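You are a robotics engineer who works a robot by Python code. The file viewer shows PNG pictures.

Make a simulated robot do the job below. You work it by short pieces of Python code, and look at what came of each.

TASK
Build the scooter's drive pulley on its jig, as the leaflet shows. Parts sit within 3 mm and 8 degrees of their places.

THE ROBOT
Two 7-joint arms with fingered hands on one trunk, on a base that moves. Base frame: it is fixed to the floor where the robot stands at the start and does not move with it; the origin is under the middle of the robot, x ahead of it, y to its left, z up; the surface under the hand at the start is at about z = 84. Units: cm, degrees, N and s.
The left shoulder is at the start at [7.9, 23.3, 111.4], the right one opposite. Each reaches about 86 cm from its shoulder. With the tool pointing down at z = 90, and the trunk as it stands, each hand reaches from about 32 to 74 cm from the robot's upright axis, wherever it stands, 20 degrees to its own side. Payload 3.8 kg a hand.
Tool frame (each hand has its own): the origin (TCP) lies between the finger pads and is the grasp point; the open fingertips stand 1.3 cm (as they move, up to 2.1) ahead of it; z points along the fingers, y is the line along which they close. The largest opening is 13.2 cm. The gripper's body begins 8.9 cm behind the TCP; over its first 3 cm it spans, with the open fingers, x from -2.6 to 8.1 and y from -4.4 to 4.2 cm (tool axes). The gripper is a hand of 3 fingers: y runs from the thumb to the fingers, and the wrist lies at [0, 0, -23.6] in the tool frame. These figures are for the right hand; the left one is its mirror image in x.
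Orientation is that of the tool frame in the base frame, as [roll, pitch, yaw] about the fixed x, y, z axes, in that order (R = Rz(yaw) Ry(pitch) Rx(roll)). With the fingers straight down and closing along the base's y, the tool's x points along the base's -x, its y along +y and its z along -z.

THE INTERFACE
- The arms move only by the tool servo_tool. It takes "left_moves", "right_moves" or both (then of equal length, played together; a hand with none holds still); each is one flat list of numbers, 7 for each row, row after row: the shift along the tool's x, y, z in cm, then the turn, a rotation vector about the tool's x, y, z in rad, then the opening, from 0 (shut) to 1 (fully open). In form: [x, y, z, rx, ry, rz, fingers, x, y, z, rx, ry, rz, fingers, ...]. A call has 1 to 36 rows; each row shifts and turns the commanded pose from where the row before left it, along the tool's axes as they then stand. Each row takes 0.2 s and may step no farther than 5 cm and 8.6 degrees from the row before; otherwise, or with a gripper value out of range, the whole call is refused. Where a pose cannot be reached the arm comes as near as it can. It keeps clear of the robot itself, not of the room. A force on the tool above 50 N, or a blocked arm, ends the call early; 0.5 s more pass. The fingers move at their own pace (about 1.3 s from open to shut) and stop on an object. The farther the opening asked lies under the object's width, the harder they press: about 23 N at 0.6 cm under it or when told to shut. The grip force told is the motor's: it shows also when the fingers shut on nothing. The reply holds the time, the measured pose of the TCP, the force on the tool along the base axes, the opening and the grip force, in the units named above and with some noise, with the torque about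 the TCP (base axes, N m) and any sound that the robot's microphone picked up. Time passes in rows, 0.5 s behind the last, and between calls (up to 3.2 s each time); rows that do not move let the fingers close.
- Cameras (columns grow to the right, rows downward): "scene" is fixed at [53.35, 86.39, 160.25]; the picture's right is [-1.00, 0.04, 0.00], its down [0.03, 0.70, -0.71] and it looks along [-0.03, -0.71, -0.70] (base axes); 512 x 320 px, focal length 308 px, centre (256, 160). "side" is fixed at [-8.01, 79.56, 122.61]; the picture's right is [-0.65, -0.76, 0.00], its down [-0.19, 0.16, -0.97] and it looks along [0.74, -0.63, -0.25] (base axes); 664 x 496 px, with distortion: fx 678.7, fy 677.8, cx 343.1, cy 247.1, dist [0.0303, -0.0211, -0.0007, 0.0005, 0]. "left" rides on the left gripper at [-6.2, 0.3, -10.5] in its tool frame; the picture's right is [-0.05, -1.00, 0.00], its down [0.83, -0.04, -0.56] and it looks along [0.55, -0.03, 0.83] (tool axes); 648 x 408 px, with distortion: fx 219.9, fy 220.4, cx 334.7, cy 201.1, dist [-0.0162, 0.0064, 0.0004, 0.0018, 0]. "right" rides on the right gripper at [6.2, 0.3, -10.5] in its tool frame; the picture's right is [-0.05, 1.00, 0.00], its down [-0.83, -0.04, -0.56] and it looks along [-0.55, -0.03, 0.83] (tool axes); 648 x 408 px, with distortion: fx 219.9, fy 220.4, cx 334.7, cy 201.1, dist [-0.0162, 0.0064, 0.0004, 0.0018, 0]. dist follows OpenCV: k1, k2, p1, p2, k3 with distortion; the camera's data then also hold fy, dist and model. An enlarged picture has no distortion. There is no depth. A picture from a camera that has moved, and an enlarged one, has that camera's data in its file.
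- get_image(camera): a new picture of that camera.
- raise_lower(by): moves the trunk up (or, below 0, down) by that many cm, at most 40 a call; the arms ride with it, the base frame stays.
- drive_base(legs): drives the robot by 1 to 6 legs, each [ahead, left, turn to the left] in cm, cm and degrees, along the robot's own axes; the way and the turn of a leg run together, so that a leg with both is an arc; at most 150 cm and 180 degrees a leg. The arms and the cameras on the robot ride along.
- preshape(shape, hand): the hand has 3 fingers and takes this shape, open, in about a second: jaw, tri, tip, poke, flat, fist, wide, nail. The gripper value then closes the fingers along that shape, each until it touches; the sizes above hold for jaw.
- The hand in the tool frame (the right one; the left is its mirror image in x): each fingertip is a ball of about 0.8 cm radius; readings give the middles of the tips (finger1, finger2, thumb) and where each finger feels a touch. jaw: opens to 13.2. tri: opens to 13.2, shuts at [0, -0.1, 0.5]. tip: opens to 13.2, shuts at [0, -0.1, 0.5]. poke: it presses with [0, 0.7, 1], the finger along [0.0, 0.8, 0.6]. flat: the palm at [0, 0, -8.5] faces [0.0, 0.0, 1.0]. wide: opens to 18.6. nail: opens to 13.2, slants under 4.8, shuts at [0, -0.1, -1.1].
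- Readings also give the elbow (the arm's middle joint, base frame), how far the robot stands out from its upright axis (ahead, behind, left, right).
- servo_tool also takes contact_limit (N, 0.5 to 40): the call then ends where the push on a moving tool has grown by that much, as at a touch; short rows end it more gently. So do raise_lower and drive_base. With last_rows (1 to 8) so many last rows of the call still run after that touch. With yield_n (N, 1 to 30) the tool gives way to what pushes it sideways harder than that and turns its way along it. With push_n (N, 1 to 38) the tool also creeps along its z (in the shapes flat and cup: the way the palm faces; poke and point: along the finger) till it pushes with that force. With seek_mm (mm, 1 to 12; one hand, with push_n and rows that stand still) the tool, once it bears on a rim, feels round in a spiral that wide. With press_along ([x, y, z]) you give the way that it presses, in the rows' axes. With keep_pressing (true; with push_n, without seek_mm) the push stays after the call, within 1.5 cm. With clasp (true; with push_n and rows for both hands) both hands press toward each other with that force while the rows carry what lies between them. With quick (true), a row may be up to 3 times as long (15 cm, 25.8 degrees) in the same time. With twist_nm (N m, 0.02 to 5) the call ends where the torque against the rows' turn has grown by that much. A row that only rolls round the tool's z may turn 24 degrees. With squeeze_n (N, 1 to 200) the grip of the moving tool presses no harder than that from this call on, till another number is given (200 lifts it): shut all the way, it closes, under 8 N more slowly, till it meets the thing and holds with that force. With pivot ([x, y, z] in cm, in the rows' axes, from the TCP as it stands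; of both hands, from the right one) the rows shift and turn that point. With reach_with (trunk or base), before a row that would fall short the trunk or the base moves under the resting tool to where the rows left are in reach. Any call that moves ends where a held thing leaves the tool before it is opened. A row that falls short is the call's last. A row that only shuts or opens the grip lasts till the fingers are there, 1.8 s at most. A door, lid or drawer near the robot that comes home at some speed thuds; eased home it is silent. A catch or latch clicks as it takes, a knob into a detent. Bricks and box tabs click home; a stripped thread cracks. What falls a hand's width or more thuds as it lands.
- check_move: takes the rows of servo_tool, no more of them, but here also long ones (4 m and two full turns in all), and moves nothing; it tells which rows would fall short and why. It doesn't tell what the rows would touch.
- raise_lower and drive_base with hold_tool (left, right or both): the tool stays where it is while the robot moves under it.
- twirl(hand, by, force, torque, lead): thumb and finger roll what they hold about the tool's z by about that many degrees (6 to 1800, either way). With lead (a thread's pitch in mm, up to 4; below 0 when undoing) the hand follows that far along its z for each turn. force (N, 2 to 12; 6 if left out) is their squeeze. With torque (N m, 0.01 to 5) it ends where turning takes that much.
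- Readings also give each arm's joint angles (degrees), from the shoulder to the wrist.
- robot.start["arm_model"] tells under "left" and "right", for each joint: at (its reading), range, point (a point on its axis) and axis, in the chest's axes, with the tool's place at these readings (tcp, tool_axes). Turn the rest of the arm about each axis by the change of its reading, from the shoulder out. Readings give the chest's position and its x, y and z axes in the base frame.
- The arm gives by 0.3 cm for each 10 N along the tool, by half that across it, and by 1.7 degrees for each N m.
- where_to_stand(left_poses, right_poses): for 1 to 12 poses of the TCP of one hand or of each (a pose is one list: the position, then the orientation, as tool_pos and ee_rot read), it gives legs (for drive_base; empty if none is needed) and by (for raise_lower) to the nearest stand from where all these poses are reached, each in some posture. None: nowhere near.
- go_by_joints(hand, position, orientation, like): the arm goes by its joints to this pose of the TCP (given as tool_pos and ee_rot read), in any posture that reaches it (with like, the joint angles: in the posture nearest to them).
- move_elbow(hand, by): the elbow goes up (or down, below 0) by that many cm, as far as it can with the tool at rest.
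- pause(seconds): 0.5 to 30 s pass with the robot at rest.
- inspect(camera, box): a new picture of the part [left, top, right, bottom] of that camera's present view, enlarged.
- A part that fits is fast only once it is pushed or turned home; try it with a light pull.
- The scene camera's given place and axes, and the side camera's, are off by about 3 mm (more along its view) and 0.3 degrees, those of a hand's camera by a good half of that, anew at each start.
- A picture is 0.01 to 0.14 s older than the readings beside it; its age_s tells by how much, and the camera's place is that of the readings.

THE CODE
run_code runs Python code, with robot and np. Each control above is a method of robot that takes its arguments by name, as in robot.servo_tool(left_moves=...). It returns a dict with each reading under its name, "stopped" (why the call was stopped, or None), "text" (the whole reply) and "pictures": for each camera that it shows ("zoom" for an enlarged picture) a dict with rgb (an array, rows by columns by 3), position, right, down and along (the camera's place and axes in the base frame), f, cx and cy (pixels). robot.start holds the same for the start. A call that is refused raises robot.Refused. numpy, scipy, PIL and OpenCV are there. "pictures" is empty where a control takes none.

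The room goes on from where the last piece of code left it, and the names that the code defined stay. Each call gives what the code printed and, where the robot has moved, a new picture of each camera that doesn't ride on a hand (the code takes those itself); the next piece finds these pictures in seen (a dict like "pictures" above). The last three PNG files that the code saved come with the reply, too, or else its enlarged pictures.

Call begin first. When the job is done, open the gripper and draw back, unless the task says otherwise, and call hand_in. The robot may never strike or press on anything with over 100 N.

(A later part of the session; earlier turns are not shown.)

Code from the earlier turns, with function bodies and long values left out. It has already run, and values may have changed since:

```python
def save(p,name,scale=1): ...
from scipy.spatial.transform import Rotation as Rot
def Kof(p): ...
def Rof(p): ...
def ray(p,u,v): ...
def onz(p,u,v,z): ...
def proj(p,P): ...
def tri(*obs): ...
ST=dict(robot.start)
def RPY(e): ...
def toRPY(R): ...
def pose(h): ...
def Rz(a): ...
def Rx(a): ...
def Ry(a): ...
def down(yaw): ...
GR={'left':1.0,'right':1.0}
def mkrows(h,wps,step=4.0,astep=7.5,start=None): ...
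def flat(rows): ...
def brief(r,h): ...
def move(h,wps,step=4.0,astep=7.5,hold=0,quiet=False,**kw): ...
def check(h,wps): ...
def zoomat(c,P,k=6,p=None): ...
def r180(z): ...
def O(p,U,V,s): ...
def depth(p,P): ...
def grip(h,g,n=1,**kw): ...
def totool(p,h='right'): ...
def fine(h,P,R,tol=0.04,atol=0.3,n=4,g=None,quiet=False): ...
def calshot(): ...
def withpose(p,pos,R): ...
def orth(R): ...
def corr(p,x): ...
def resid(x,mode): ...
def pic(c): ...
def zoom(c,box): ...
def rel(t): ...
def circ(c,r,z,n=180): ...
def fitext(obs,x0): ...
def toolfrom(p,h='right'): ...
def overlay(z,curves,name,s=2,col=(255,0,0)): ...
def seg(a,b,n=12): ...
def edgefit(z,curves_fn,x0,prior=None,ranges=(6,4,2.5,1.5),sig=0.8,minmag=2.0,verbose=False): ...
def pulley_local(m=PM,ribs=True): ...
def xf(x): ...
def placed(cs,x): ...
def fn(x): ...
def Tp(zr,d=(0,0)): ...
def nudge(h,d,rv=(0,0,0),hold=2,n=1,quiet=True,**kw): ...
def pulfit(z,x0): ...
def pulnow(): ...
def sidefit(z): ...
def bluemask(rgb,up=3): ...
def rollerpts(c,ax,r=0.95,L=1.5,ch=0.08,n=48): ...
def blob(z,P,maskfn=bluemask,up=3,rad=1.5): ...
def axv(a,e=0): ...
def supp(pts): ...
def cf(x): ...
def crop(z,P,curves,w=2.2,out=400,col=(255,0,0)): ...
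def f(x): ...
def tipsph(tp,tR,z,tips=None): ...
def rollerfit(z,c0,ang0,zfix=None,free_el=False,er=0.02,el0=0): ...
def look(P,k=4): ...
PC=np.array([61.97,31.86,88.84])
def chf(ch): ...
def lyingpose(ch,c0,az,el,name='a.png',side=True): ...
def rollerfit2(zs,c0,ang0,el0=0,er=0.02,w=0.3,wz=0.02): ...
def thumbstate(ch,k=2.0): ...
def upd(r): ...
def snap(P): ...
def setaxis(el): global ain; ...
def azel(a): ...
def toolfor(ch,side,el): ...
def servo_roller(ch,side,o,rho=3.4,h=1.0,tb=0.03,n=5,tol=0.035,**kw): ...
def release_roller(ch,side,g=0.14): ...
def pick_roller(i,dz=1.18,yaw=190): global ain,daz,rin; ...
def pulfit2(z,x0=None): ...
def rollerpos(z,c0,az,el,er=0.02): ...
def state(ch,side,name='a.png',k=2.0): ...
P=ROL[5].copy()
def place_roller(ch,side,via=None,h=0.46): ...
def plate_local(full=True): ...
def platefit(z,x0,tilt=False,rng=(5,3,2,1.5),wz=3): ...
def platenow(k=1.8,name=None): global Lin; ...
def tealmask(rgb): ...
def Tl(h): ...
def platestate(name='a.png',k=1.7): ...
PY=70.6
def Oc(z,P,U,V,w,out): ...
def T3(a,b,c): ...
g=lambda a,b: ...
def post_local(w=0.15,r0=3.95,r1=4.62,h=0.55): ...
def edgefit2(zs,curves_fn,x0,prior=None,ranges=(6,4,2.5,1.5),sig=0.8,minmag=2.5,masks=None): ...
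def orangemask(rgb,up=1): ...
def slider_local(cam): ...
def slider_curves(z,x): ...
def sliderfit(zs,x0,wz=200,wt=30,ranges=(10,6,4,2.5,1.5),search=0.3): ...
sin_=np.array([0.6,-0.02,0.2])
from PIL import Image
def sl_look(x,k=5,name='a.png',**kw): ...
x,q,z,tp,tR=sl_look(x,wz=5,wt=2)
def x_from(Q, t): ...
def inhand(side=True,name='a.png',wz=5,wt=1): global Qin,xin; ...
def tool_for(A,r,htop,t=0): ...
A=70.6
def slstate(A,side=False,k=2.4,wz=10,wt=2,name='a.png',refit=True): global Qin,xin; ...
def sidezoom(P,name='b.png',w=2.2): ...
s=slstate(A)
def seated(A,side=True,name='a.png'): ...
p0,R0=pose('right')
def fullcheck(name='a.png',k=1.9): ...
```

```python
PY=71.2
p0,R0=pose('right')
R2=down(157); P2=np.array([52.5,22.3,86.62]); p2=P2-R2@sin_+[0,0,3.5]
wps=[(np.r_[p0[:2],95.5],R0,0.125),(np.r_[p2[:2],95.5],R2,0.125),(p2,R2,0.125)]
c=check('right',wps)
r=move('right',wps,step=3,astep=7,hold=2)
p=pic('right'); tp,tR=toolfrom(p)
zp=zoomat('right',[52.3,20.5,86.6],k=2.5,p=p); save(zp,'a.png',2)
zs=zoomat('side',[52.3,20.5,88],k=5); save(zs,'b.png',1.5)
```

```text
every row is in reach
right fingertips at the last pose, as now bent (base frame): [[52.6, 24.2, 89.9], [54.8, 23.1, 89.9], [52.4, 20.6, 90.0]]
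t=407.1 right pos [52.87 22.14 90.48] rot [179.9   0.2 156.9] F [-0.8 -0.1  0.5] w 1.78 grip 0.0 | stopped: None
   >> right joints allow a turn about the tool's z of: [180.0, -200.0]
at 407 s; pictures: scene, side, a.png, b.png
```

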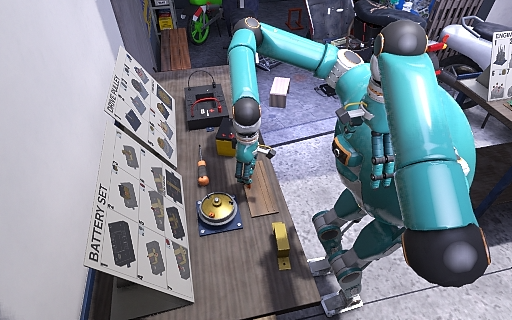

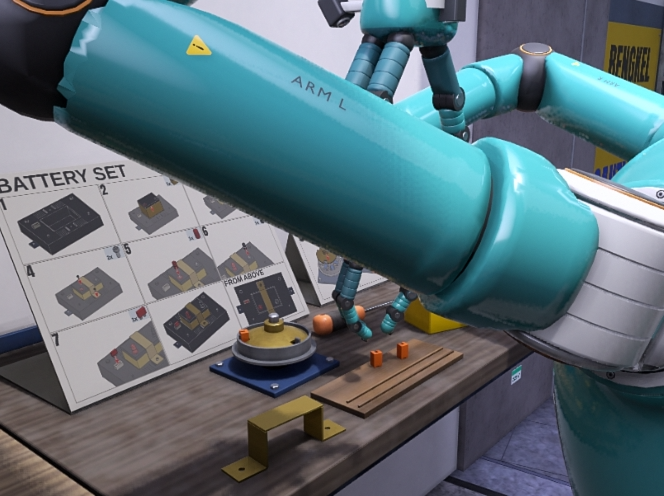

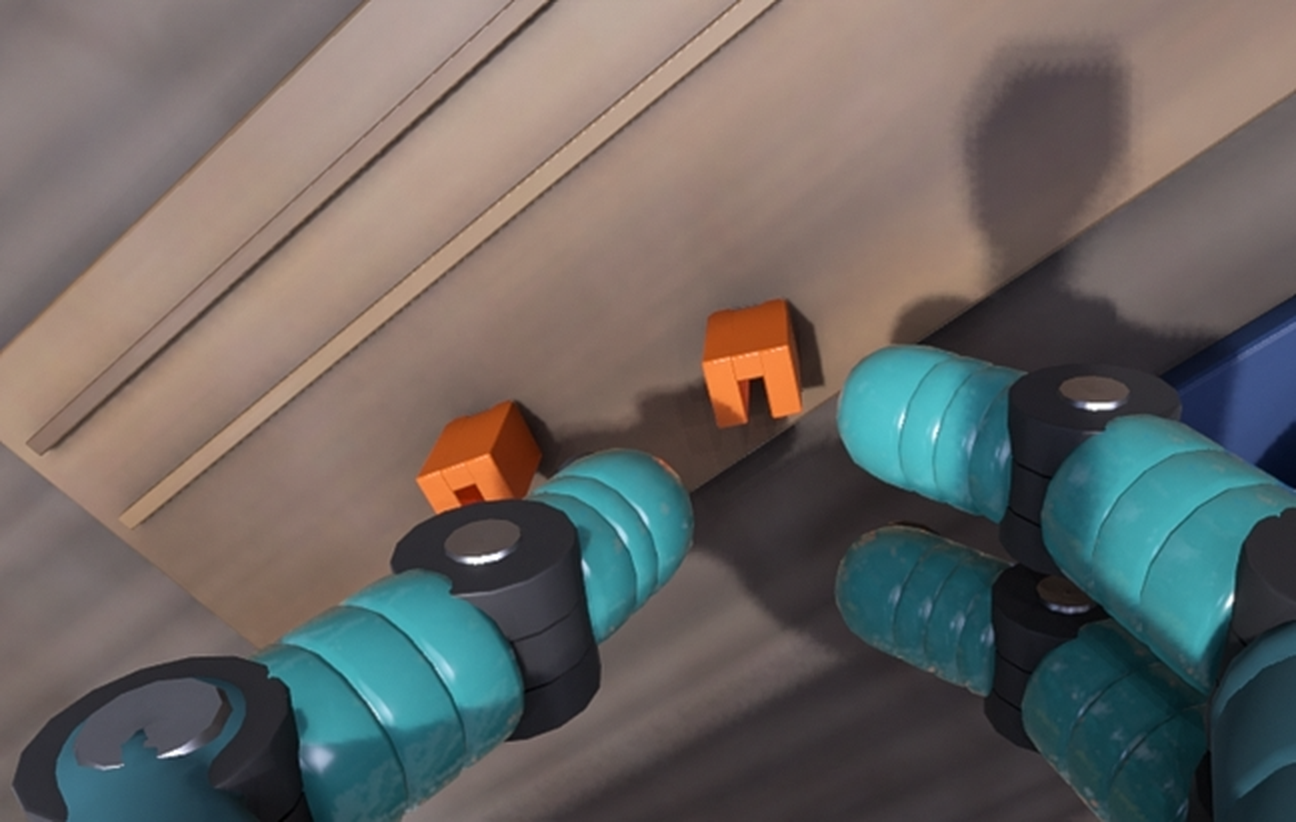

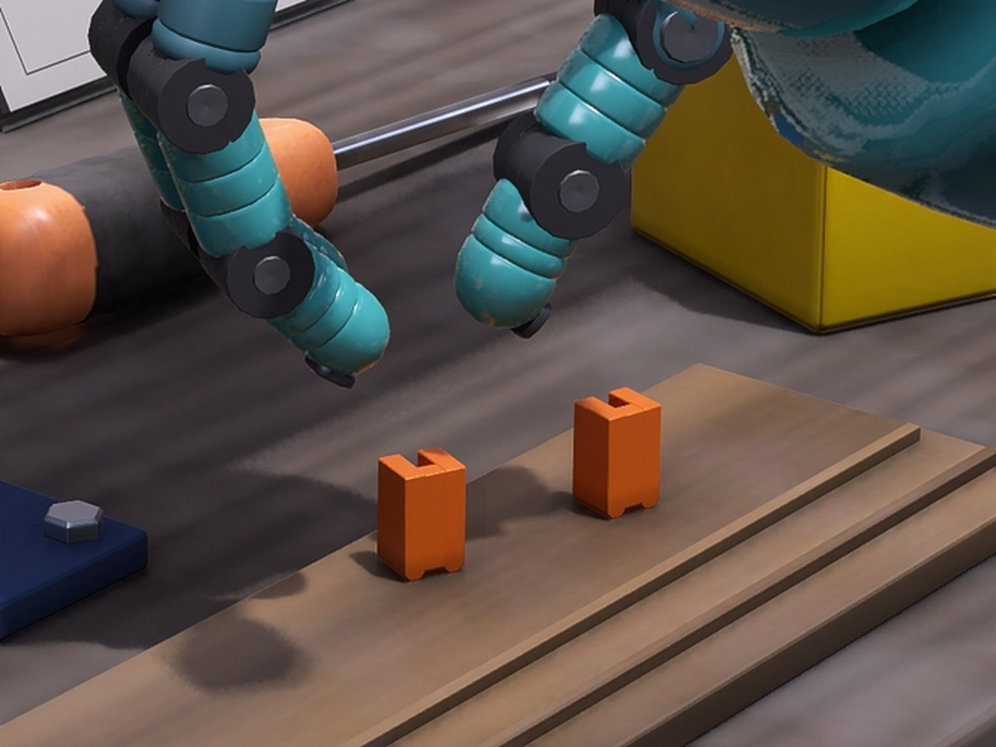

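```python
P=onz(zp,np.array([[755/2,385/2]]),86.62) if True else None
print(P)
P=np.ravel(P)[:3]
best=None
z=zoomat('right',P,k=5)
for az in (-25,-15,-5,5):
    xx=sliderfit([z],np.r_[P,0,0,az]); print(az,xx)
x,q,z,tp,tR=sl_look(np.r_[P,0,0,-15])
```

```text
Traceback (most recent call last):
  File "code106", line 1, in <module>
    P=onz(zp,np.array([[755/2,385/2]]),86.62) if True else None
      ~~~^^^^^^^^^^^^^^^^^^^^^^^^^^^^^^^^^^^^
TypeError: onz() missing 1 required positional argument: 'z'
at 407 s; pictures: none, as the robot has not moved
```

```python
P=onz(zp,755/2,385/2,86.62); print(P)
P=np.ravel(P)[:3]
z=zoomat('right',P,k=5)
for az in (-25,-15,-5,5):
    xx=sliderfit([z],np.r_[P,0,0,az]); print(az,xx)
x,q,z,tp,tR=sl_look(np.r_[P,0,0,-15])
```

```text
[52.57 21.98 86.62]
-25 [ 52.58  21.93  86.62  -0.01  -0.   -14.33]
-15 [ 52.58  21.93  86.62   0.01  -0.01 -14.17]
-5 [ 52.58  21.93  86.62   0.01  -0.01 -14.06]
5 [ 52.58  21.93  86.62   0.01  -0.01 -14.  ]
slider [ 52.58  21.93  86.62   0.01  -0.01 -14.16] in tool [ 0.21 -0.21  3.79] yawdiff -18.69327761147727
at 407 s; pictures: a.png
```

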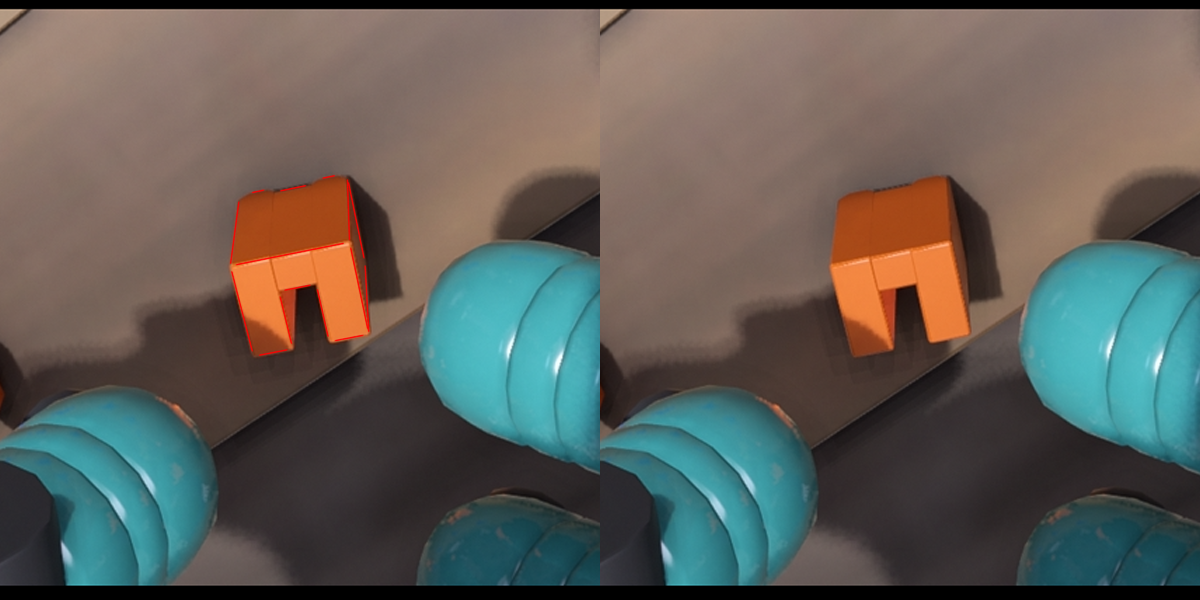

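```python
BETA=28.5
def approach(x,q,tp,tR,dz,gain=1.0,n=3,lim=3):
    Rt=down(x[5]+180-BETA); pt=x[:3]-Rt@(sin_+[0,0,dz])
    rv=np.degrees(Rot.from_matrix(Rt@tR.T).as_rotvec()); d=pt-tp; d[:2]*=gain
    p0,R0=pose('right')
    if np.linalg.norm(rv)>6: return move('right',[(p0+d,Rot.from_rotvec(np.radians(rv)).as_matrix()@R0,GR['right'])],step=1.5,astep=5,hold=2)
    return nudge('right',d,rv=rv*0.8,n=n,contact_limit=lim,quiet=False)
approach(x,q,tp,tR,2.2)
x,q,z,tp,tR=sl_look(x)
approach(x,q,tp,tR,0.9)
x,q,z,tp,tR=sl_look(x)
zs=zoomat('side',[52.3,20.5,87],k=6); save(zs,'b.png',1.3)
```

```text
t=408.4 right pos [53.22 21.51 89.  ] rot [-179.9    0.1  137.2] F [-1.1 -0.4  0.1] w 1.78 grip 0.1 | stopped: None
   >> right joints allow a turn about the tool's z of: [160.0, -220.0]
slider [ 52.65  22.06  86.63   0.02  -0.01 -13.82] in tool [ 0.79 -0.02  2.35] yawdiff 0.3787170778786333
t=409.6 right pos [53.07 21.63 87.74] rot [-179.9    0.1  137.3] F [ 0.7 -0.1 -0.7] w 1.78 grip 0.1 | stopped: None
   >> right joints allow a turn about the tool's z of: [160.0, -220.0]
slider [ 52.62  22.05  86.63   0.03  -0.02 -13.63] in tool [ 0.61 -0.08  1.  ] yawdiff 0.40214162011989174
at 410 s; pictures: scene, side, a.png, b.png
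```

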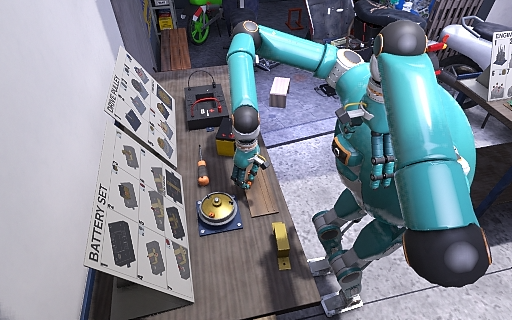

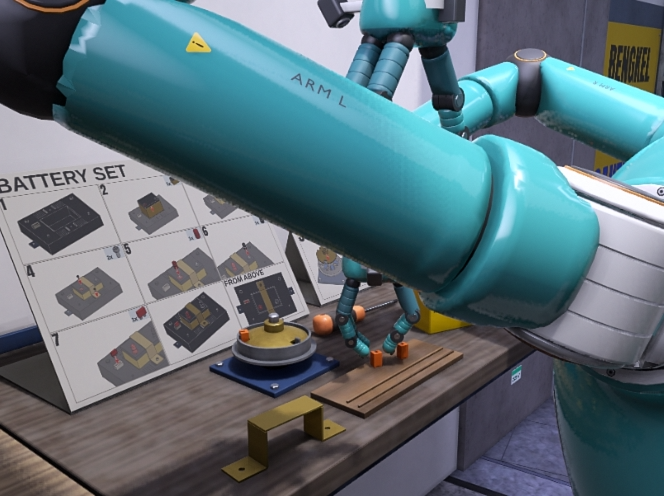

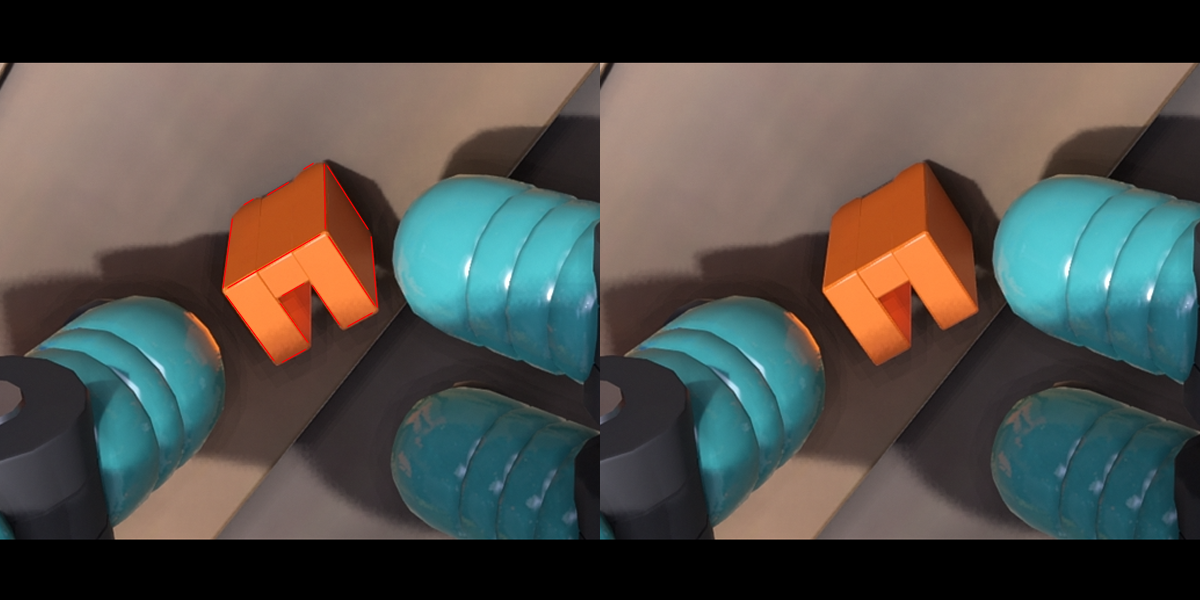

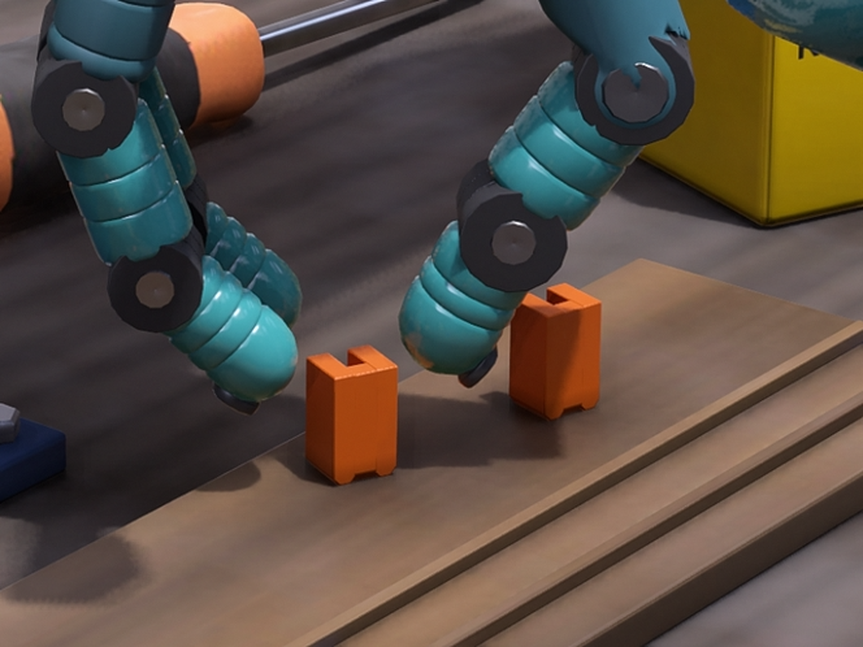

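```python
approach(x,q,tp,tR,0.05,gain=0.7,n=2)
x,q,z,tp,tR=sl_look(x)
xf_=sliderfit([z],x,wz=3); print('free z',xf_, tR.T@(xf_[:3]-tp), tp)
zs=zoomat('side',[52.3,20.5,87],k=6); save(zs,'b.png',1.3)
```

```text
t=410.6 right pos [53.04 21.74 86.95] rot [-179.9    0.1  137.9] F [0.  0.8 0.2] w 1.78 grip 0.0 | stopped: None
   >> right joints allow a turn about the tool's z of: [160.0, -220.0]
slider [ 52.6   22.05  86.64   0.03  -0.03 -13.49] in tool [ 0.5  -0.01  0.34] yawdiff 0.08961921073142776
free z [ 52.53  22.11  86.83   0.02  -0.03 -13.65] [ 0.59 -0.    0.15] [52.97 21.72 86.98]
at 411 s; pictures: scene, side, a.png, b.png
```

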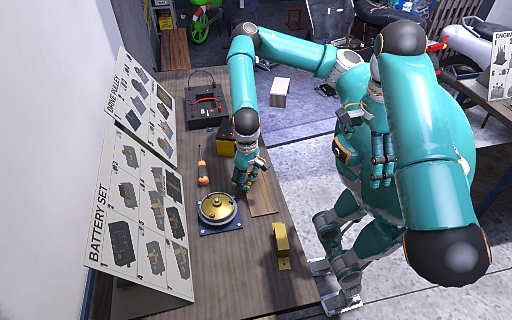

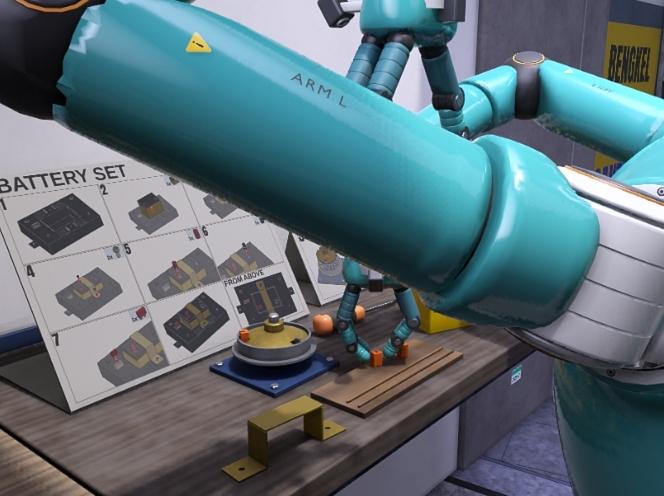

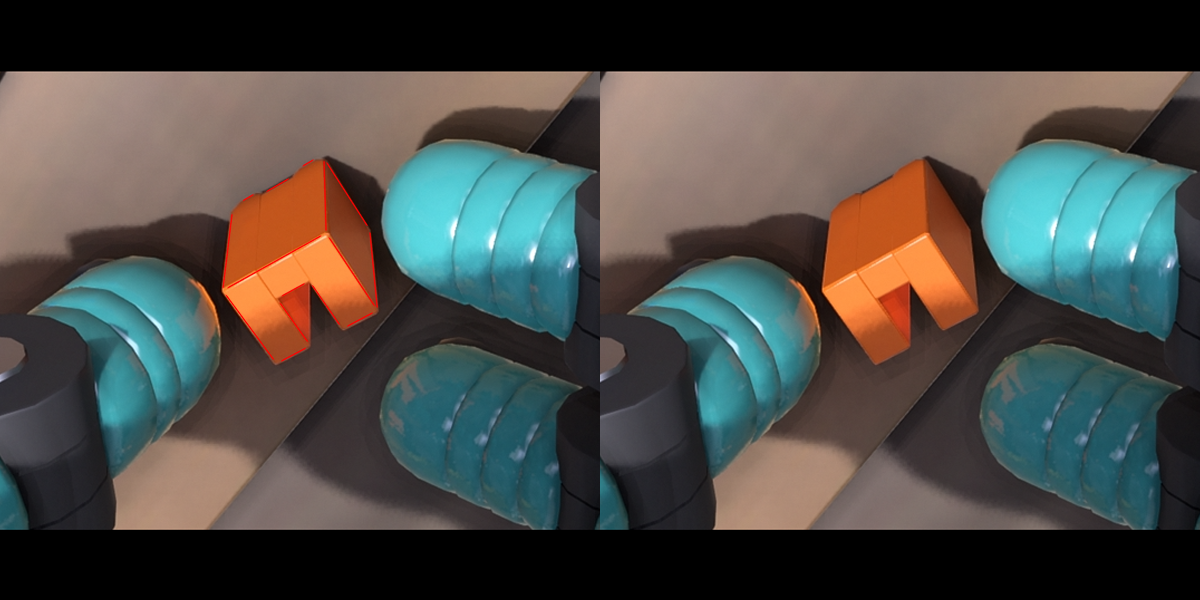

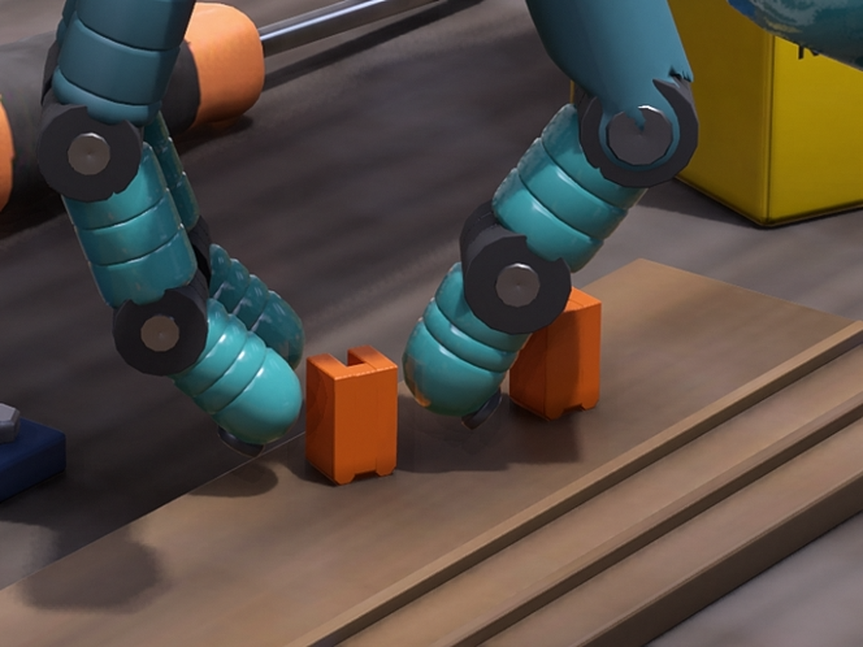

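```python
r=grip('right',0.0,n=1,squeeze_n=3)
x,q,z,tp,tR=sl_look(x,wz=5,wt=2)
zs=zoomat('side',[52.3,20.5,87],k=6); save(zs,'b.png',1.3)
```

```text
t=411.7 right pos [53.05 21.73 86.98] rot [180.    0.1 137.9] F [-0.8 -0.3  1. ] w 0.18 grip 2.8 | stopped: None
   >> right joints allow a turn about the tool's z of: [160.0, -220.0]
{'right_fingertips': [[1.15, 1.17, 0.57], [-1.22, 0.68, 0.52], [0.04, -1.06, 0.36]], 'right_touch': [[0.81, 0.69, 0.61], None, [0.35, -0.45, 0.45]]}
slider [ 52.62  22.22  86.86  -3.23   0.28 -12.23] in tool [0.6  0.13 0.14] yawdiff 1.368871201629105
at 412 s; pictures: scene, side, a.png, b.png
```

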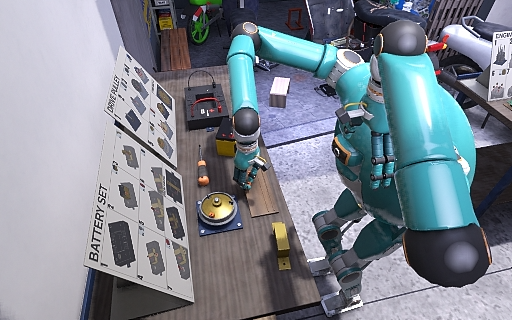

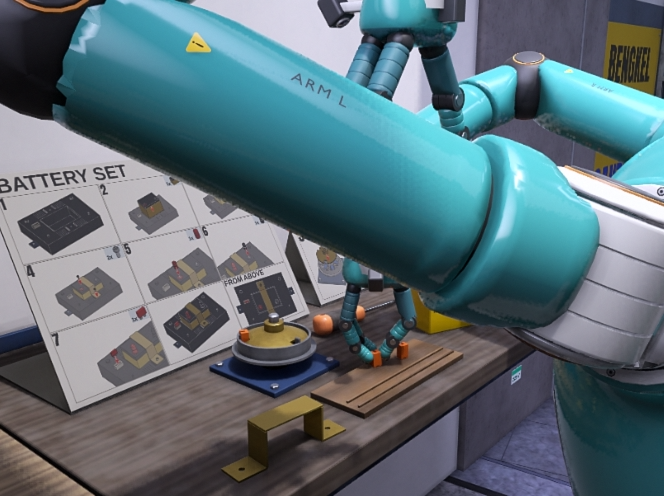

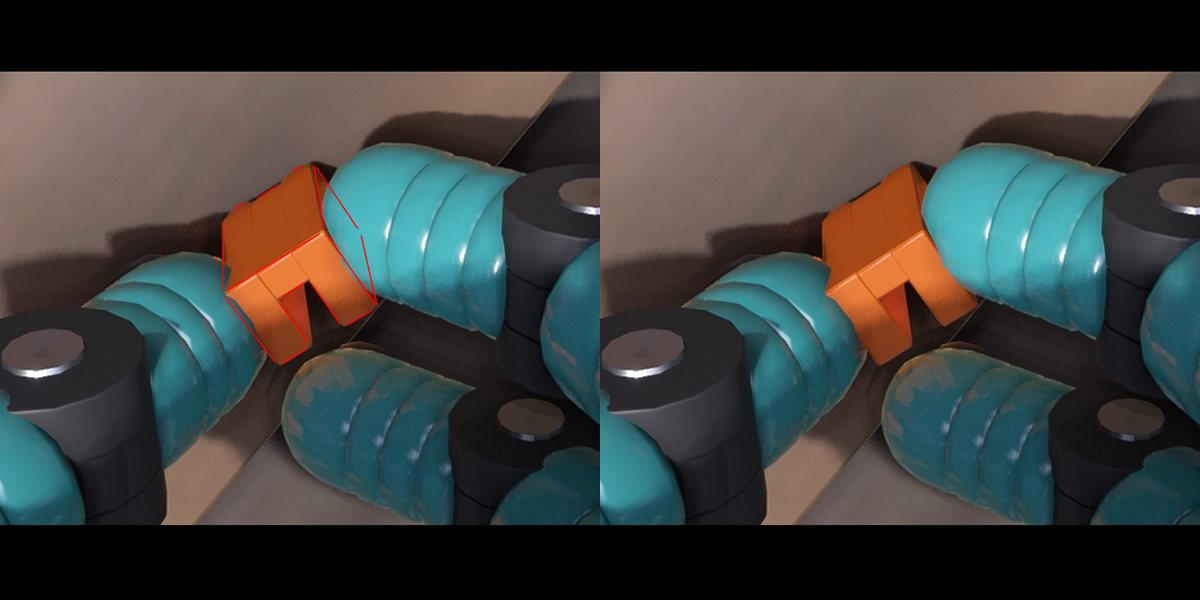

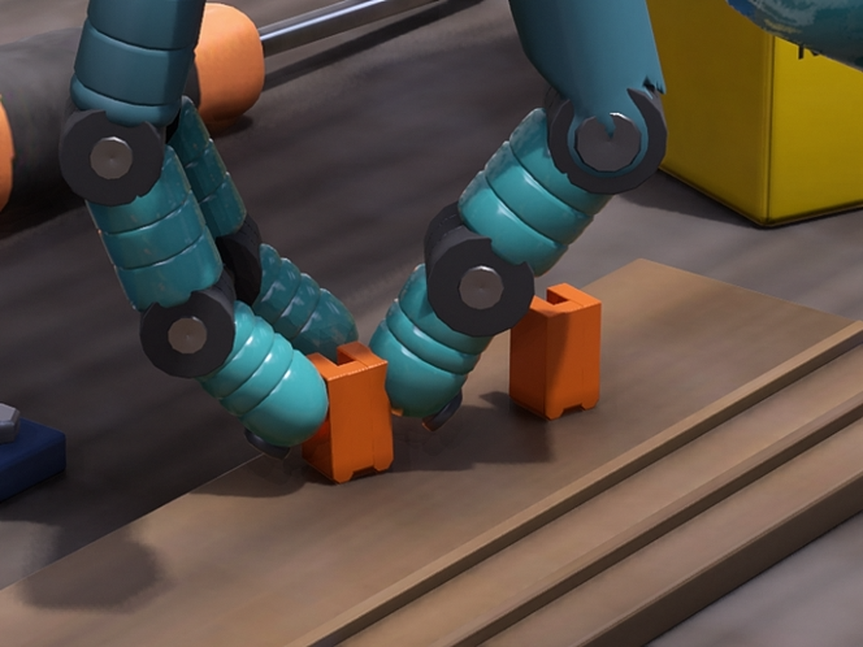

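```python
xin=q.copy(); Qin=tR.T@xf(x)[0]
r=nudge('right',[0,0,3.5],n=6,quiet=False); print(ST.get('right_touch'),ST['right_fingertips'])
xx,zs,tp,tR=inhand()
A=PY+240
p1,R1=tool_for(A,3.98,3.6); print(p1,toRPY(R1))
p0,R0=pose('right')
wps=[(np.r_[p0[:2],95.0],R0,0.0),(np.r_[p1[:2],95.0],R1,0.0),(p1,R1,0.0)]
c=check('right',wps)
```

```text
t=413.4 right pos [52.95 21.77 90.48] rot [180.    0.1 137.9] F [ 0.4  0.5 -0.1] w 0.12 grip 2.9 | stopped: None
   >> right joints allow a turn about the tool's z of: [160.0, -220.0]
[[0.76, 0.65, 0.56], None, [0.42, -0.43, 0.53]] [[1.16, 1.31, 0.53], [-1.22, 0.68, 0.52], [-0.01, -1.07, 0.54]]
fit [ 52.67  22.19  90.16  -5.05   0.7  -11.93  -0.06   0.  ]
xin [0.55 0.19 0.3 ] axis in tool [ 0.05  0.07 -1.  ] yawoff 1.709042522102692
[64.49 28.28 92.69] [175.79  -2.91 101.1 ]
every row is in reach
right fingertips at the last pose, as now bent (base frame): [[65.7, 29.6, 92.2], [65.6, 27.2, 92.2], [63.7, 28.0, 92.1]]
at 413 s; pictures: scene, side, a.png
```

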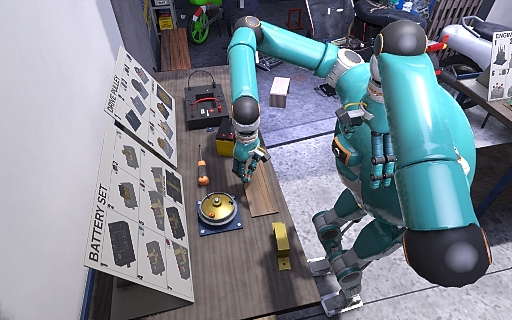

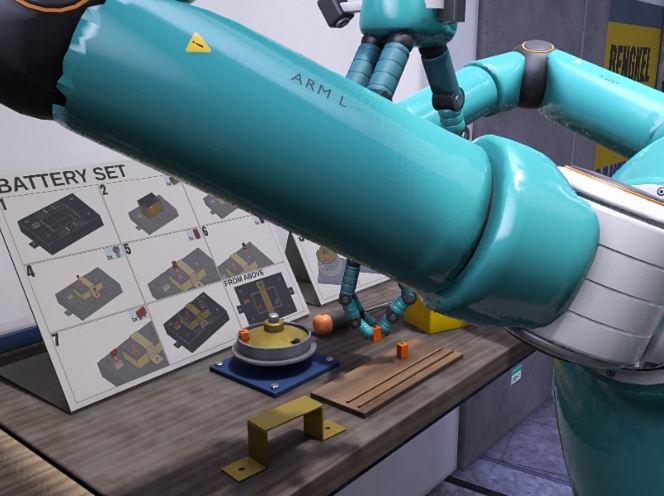

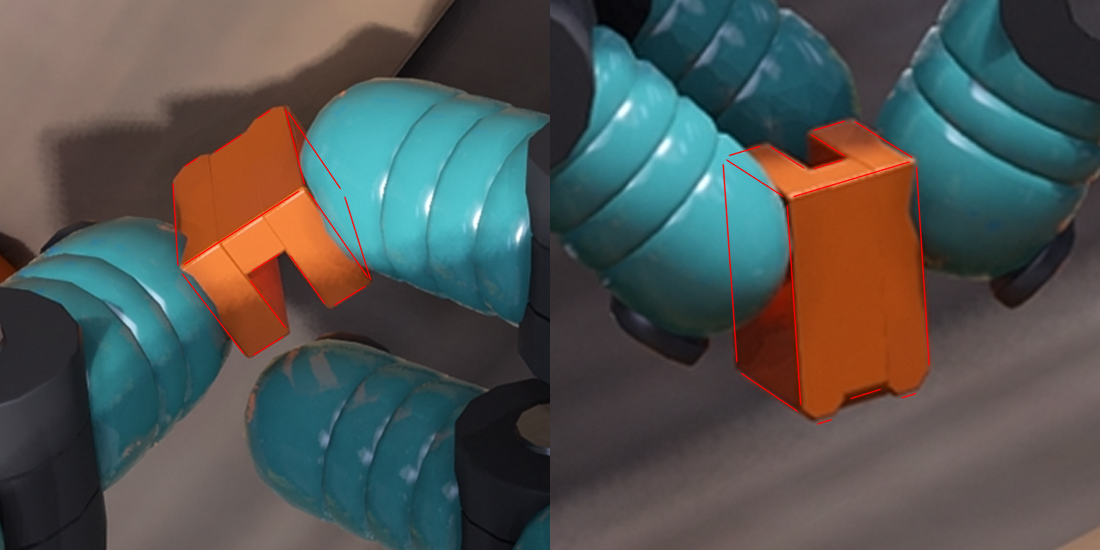

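```python
r=move('right',wps,step=2.0,astep=5,hold=2); print(ST.get('right_touch'),ST['right_fingertips'])
s=slstate(A,side=True,wt=1)
```

```text
t=416.5 right pos [64.86 28.2  92.7 ] rot [175.8  -2.6 101.1] F [ 0.   0.1 -0.4] w 0.08 grip 2.5 | stopped: None
   >> right joints allow a turn about the tool's z of: [130.0, -230.0]
[[0.76, 0.76, 0.63], None, [0.35, -0.46, 0.55]] [[1.25, 1.17, 0.6], [-1.22, 0.68, 0.52], [0.06, -1.1, 0.49]]
in hand [0.63 0.16 0.15] axis [ 0.05  0.06 -1.  ] dRot [-1.07  0.08  0.47]
pulley [61.82 31.83 88.64  0.    0.   70.76] 
 top (r,t,h) [4.13 0.16 3.78] bot [4.15 0.19 1.78] yaw err -0.14215743451967455
at 417 s; pictures: scene, side, a.png
```

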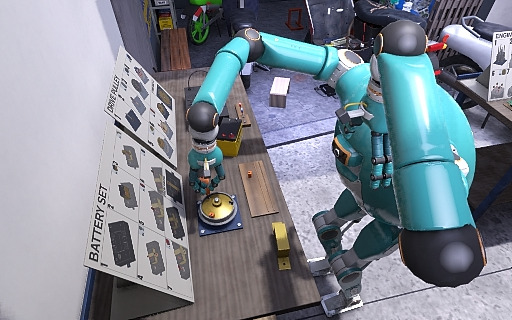

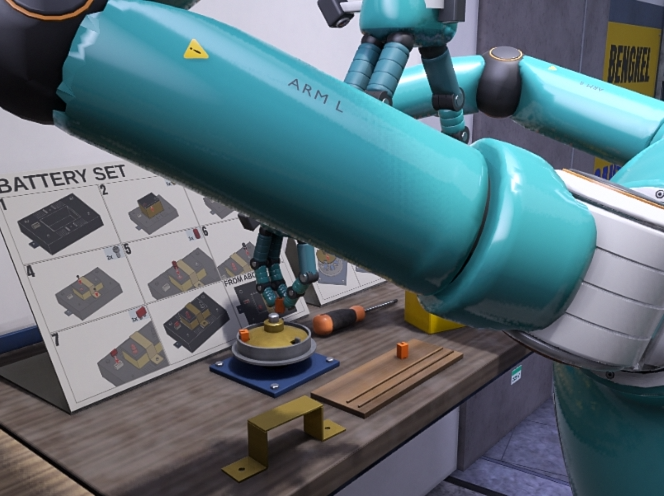

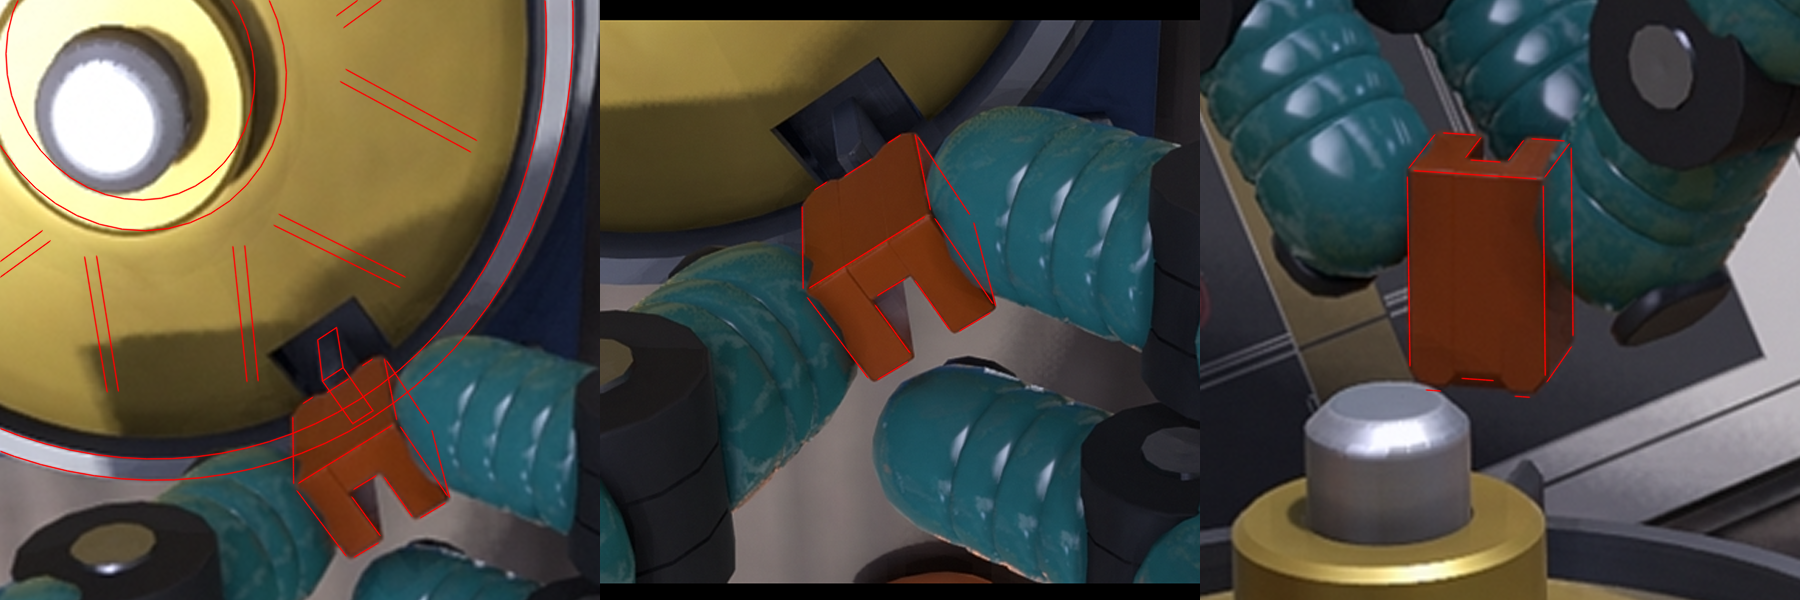

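```python
e=np.array([3.98,0,0.9])-s['bot']
nudge('right',s['F']@(e*[0.85,0.85,1]),n=3,contact_limit=2.5,quiet=False)
s=slstate(A)
zs=sidezoom(PC+chf(A)@[4,0,0.9])
```

```text
t=417.7 right pos [64.38 28.19 91.79] rot [175.8  -2.6 101.1] F [0.5 0.6 0.6] w 0.08 grip 2.9 | stopped: None
   >> right joints allow a turn about the tool's z of: [130.0, -230.0]
in hand [0.64 0.16 0.14] axis [ 0.05  0.05 -1.  ] dRot [-0.09  0.19 -0.17]
pulley [61.96 31.91 88.79  0.    0.   71.22] 
 top (r,t,h) [ 3.93 -0.16  2.91] bot [ 3.95 -0.12  0.91] yaw err -0.4314402848603436
at 418 s; pictures: scene, side, a.png, b.png
```

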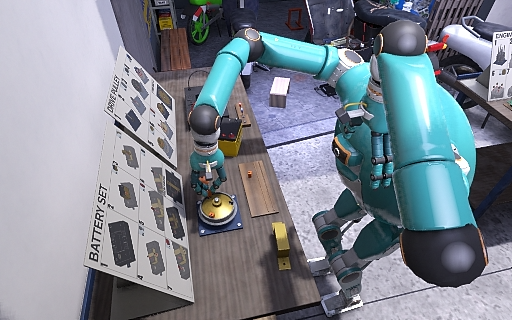

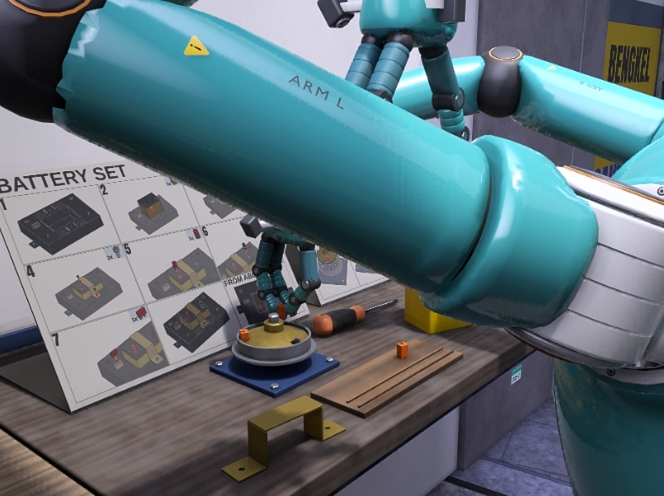

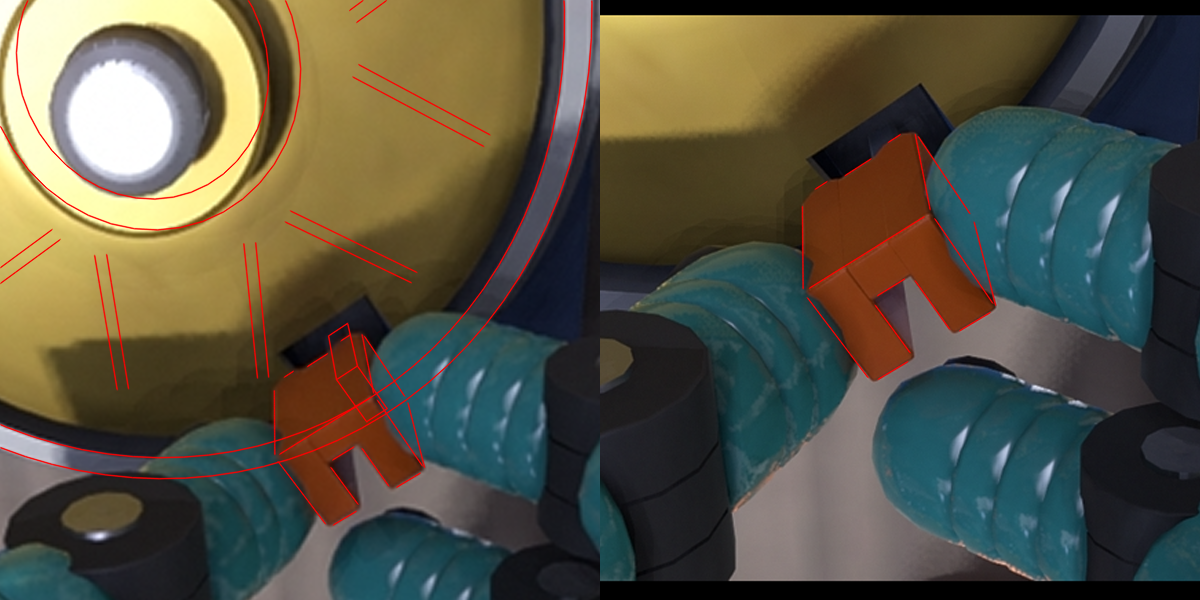

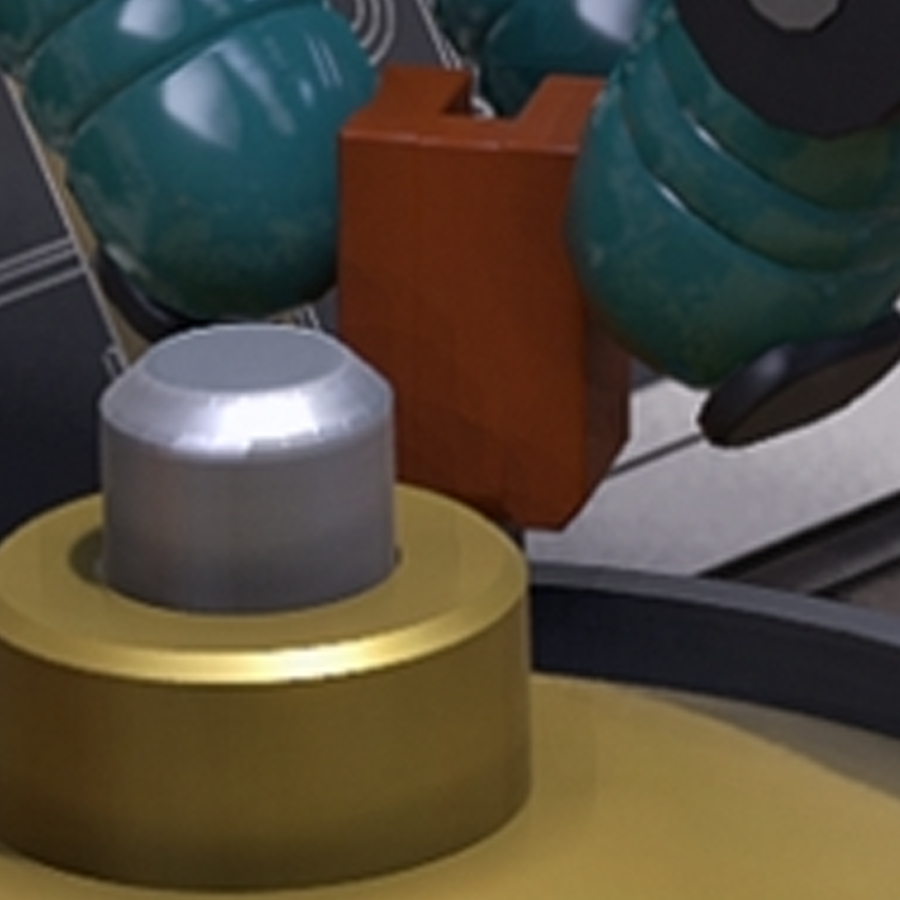

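```python
def align(A,s,h=0.78,maxit=4,tilt=True):
    for i in range(maxit):
        e=np.array([3.98,0,h])-s['bot']
        if abs(e[0])<0.04 and abs(e[1])<0.035: break
        rv=np.zeros(3)
        if tilt and i==0:
            rv=np.degrees(Rot.from_matrix(Rz(s['a'])@s['Q'].T).as_rotvec())*0.7
            # keep the foot where it is while turning
            foot=s['xx'][:3]-2*s['Q'][:,2]-s['tp']; d=-np.cross(np.radians(rv),foot)
        else: d=0
        nudge('right',s['F']@(e*[0.6,0.6,0.5])+d,rv=rv,n=1,hold=3,contact_limit=2.5)
        s=slstate(A)
    return s
s=align(A,s)
zs=sidezoom(PC+chf(A)@[4,0,0.9])
```

```text
in hand [0.63 0.16 0.15] axis [ 0.05  0.05 -1.  ] dRot [ 0.05 -0.   -0.01]
pulley [61.92 31.88 88.83  0.    0.   71.42] 
 top (r,t,h) [ 3.97 -0.03  2.82] bot [ 3.98 -0.01  0.82] yaw err -0.6606940440184985
at 419 s; pictures: scene, side, a.png, b.png
```

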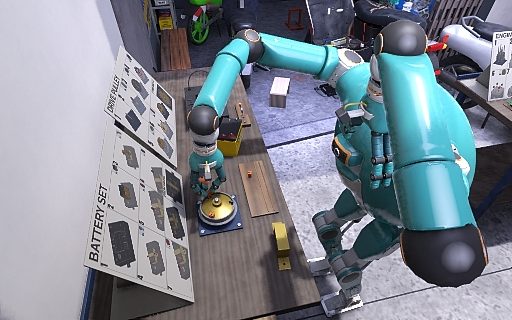

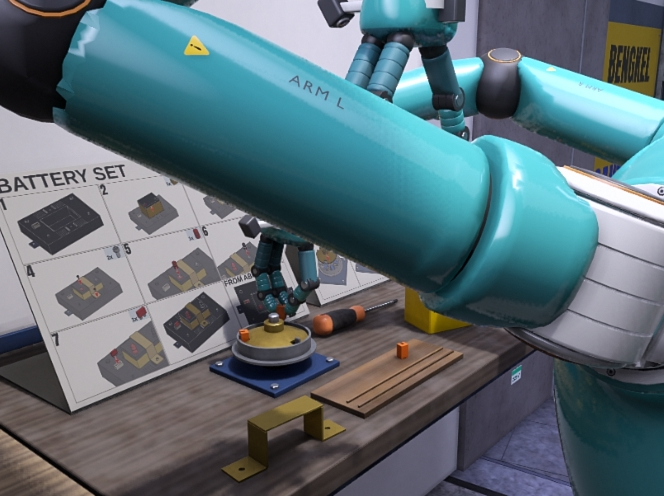

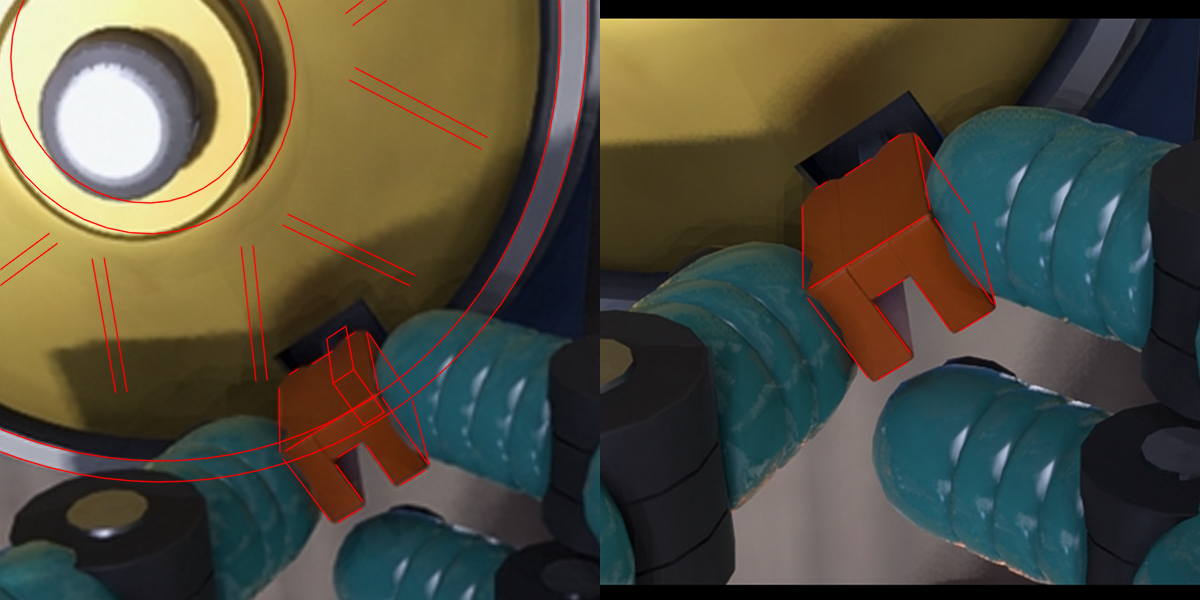

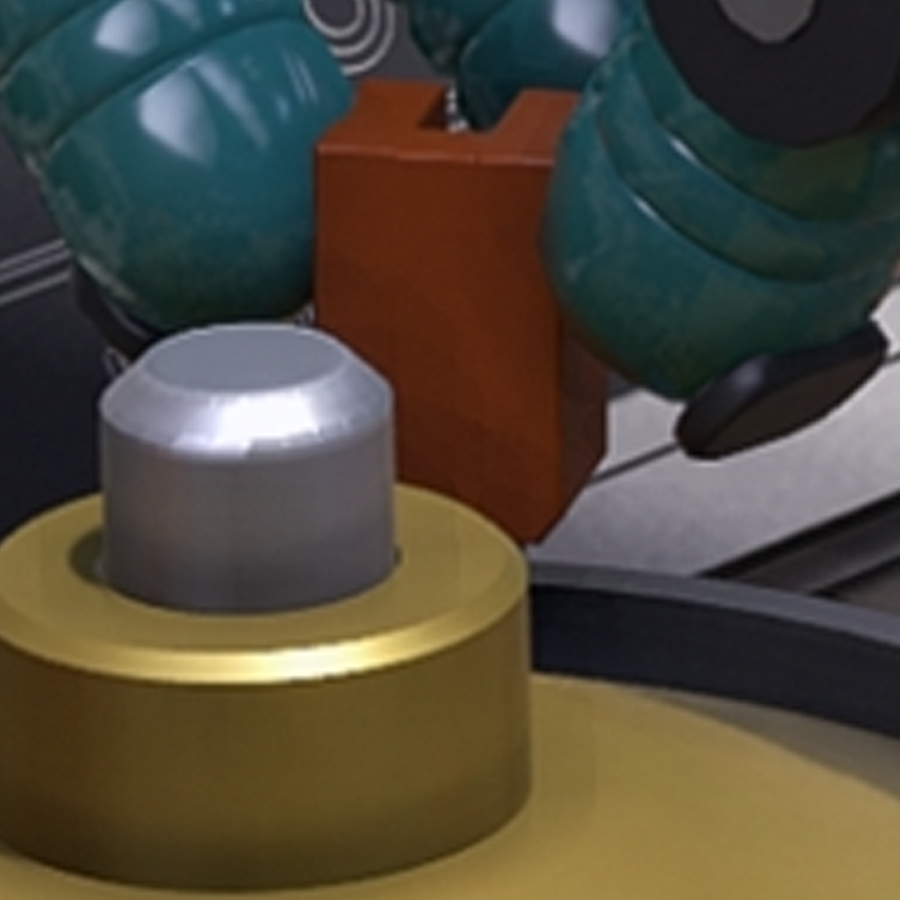

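```python
nudge('right',s['F']@np.array([0.0,0.0,-0.6]),n=4,hold=3,contact_limit=2.0,quiet=False); print(ST.get('right_mean force'),ST.get('right_touch'))
s=slstate(A)
zs=sidezoom(PC+chf(A)@[4,0,0.9])
```

```text
t=420.3 right pos [64.45 28.21 91.06] rot [176.4  -2.8 101. ] F [ 0.5  0.7 -0.2] w 0.08 grip 3.2 | stopped: None
   >> right joints allow a turn about the tool's z of: [130.0, -230.0]
[0.06, -0.14, 0.38] [[0.79, 0.71, 0.54], None, [0.45, -0.42, 0.52]]
in hand [0.64 0.16 0.14] axis [ 0.04  0.06 -1.  ] dRot [0.2  0.5  0.06]
pulley [61.92 31.89 88.76  0.    0.   71.3 ] 
 top (r,t,h) [ 3.97 -0.05  2.21] bot [ 3.95 -0.02  0.21] yaw err -0.37738182436328316
at 420 s; pictures: scene, side, a.png, b.png
```

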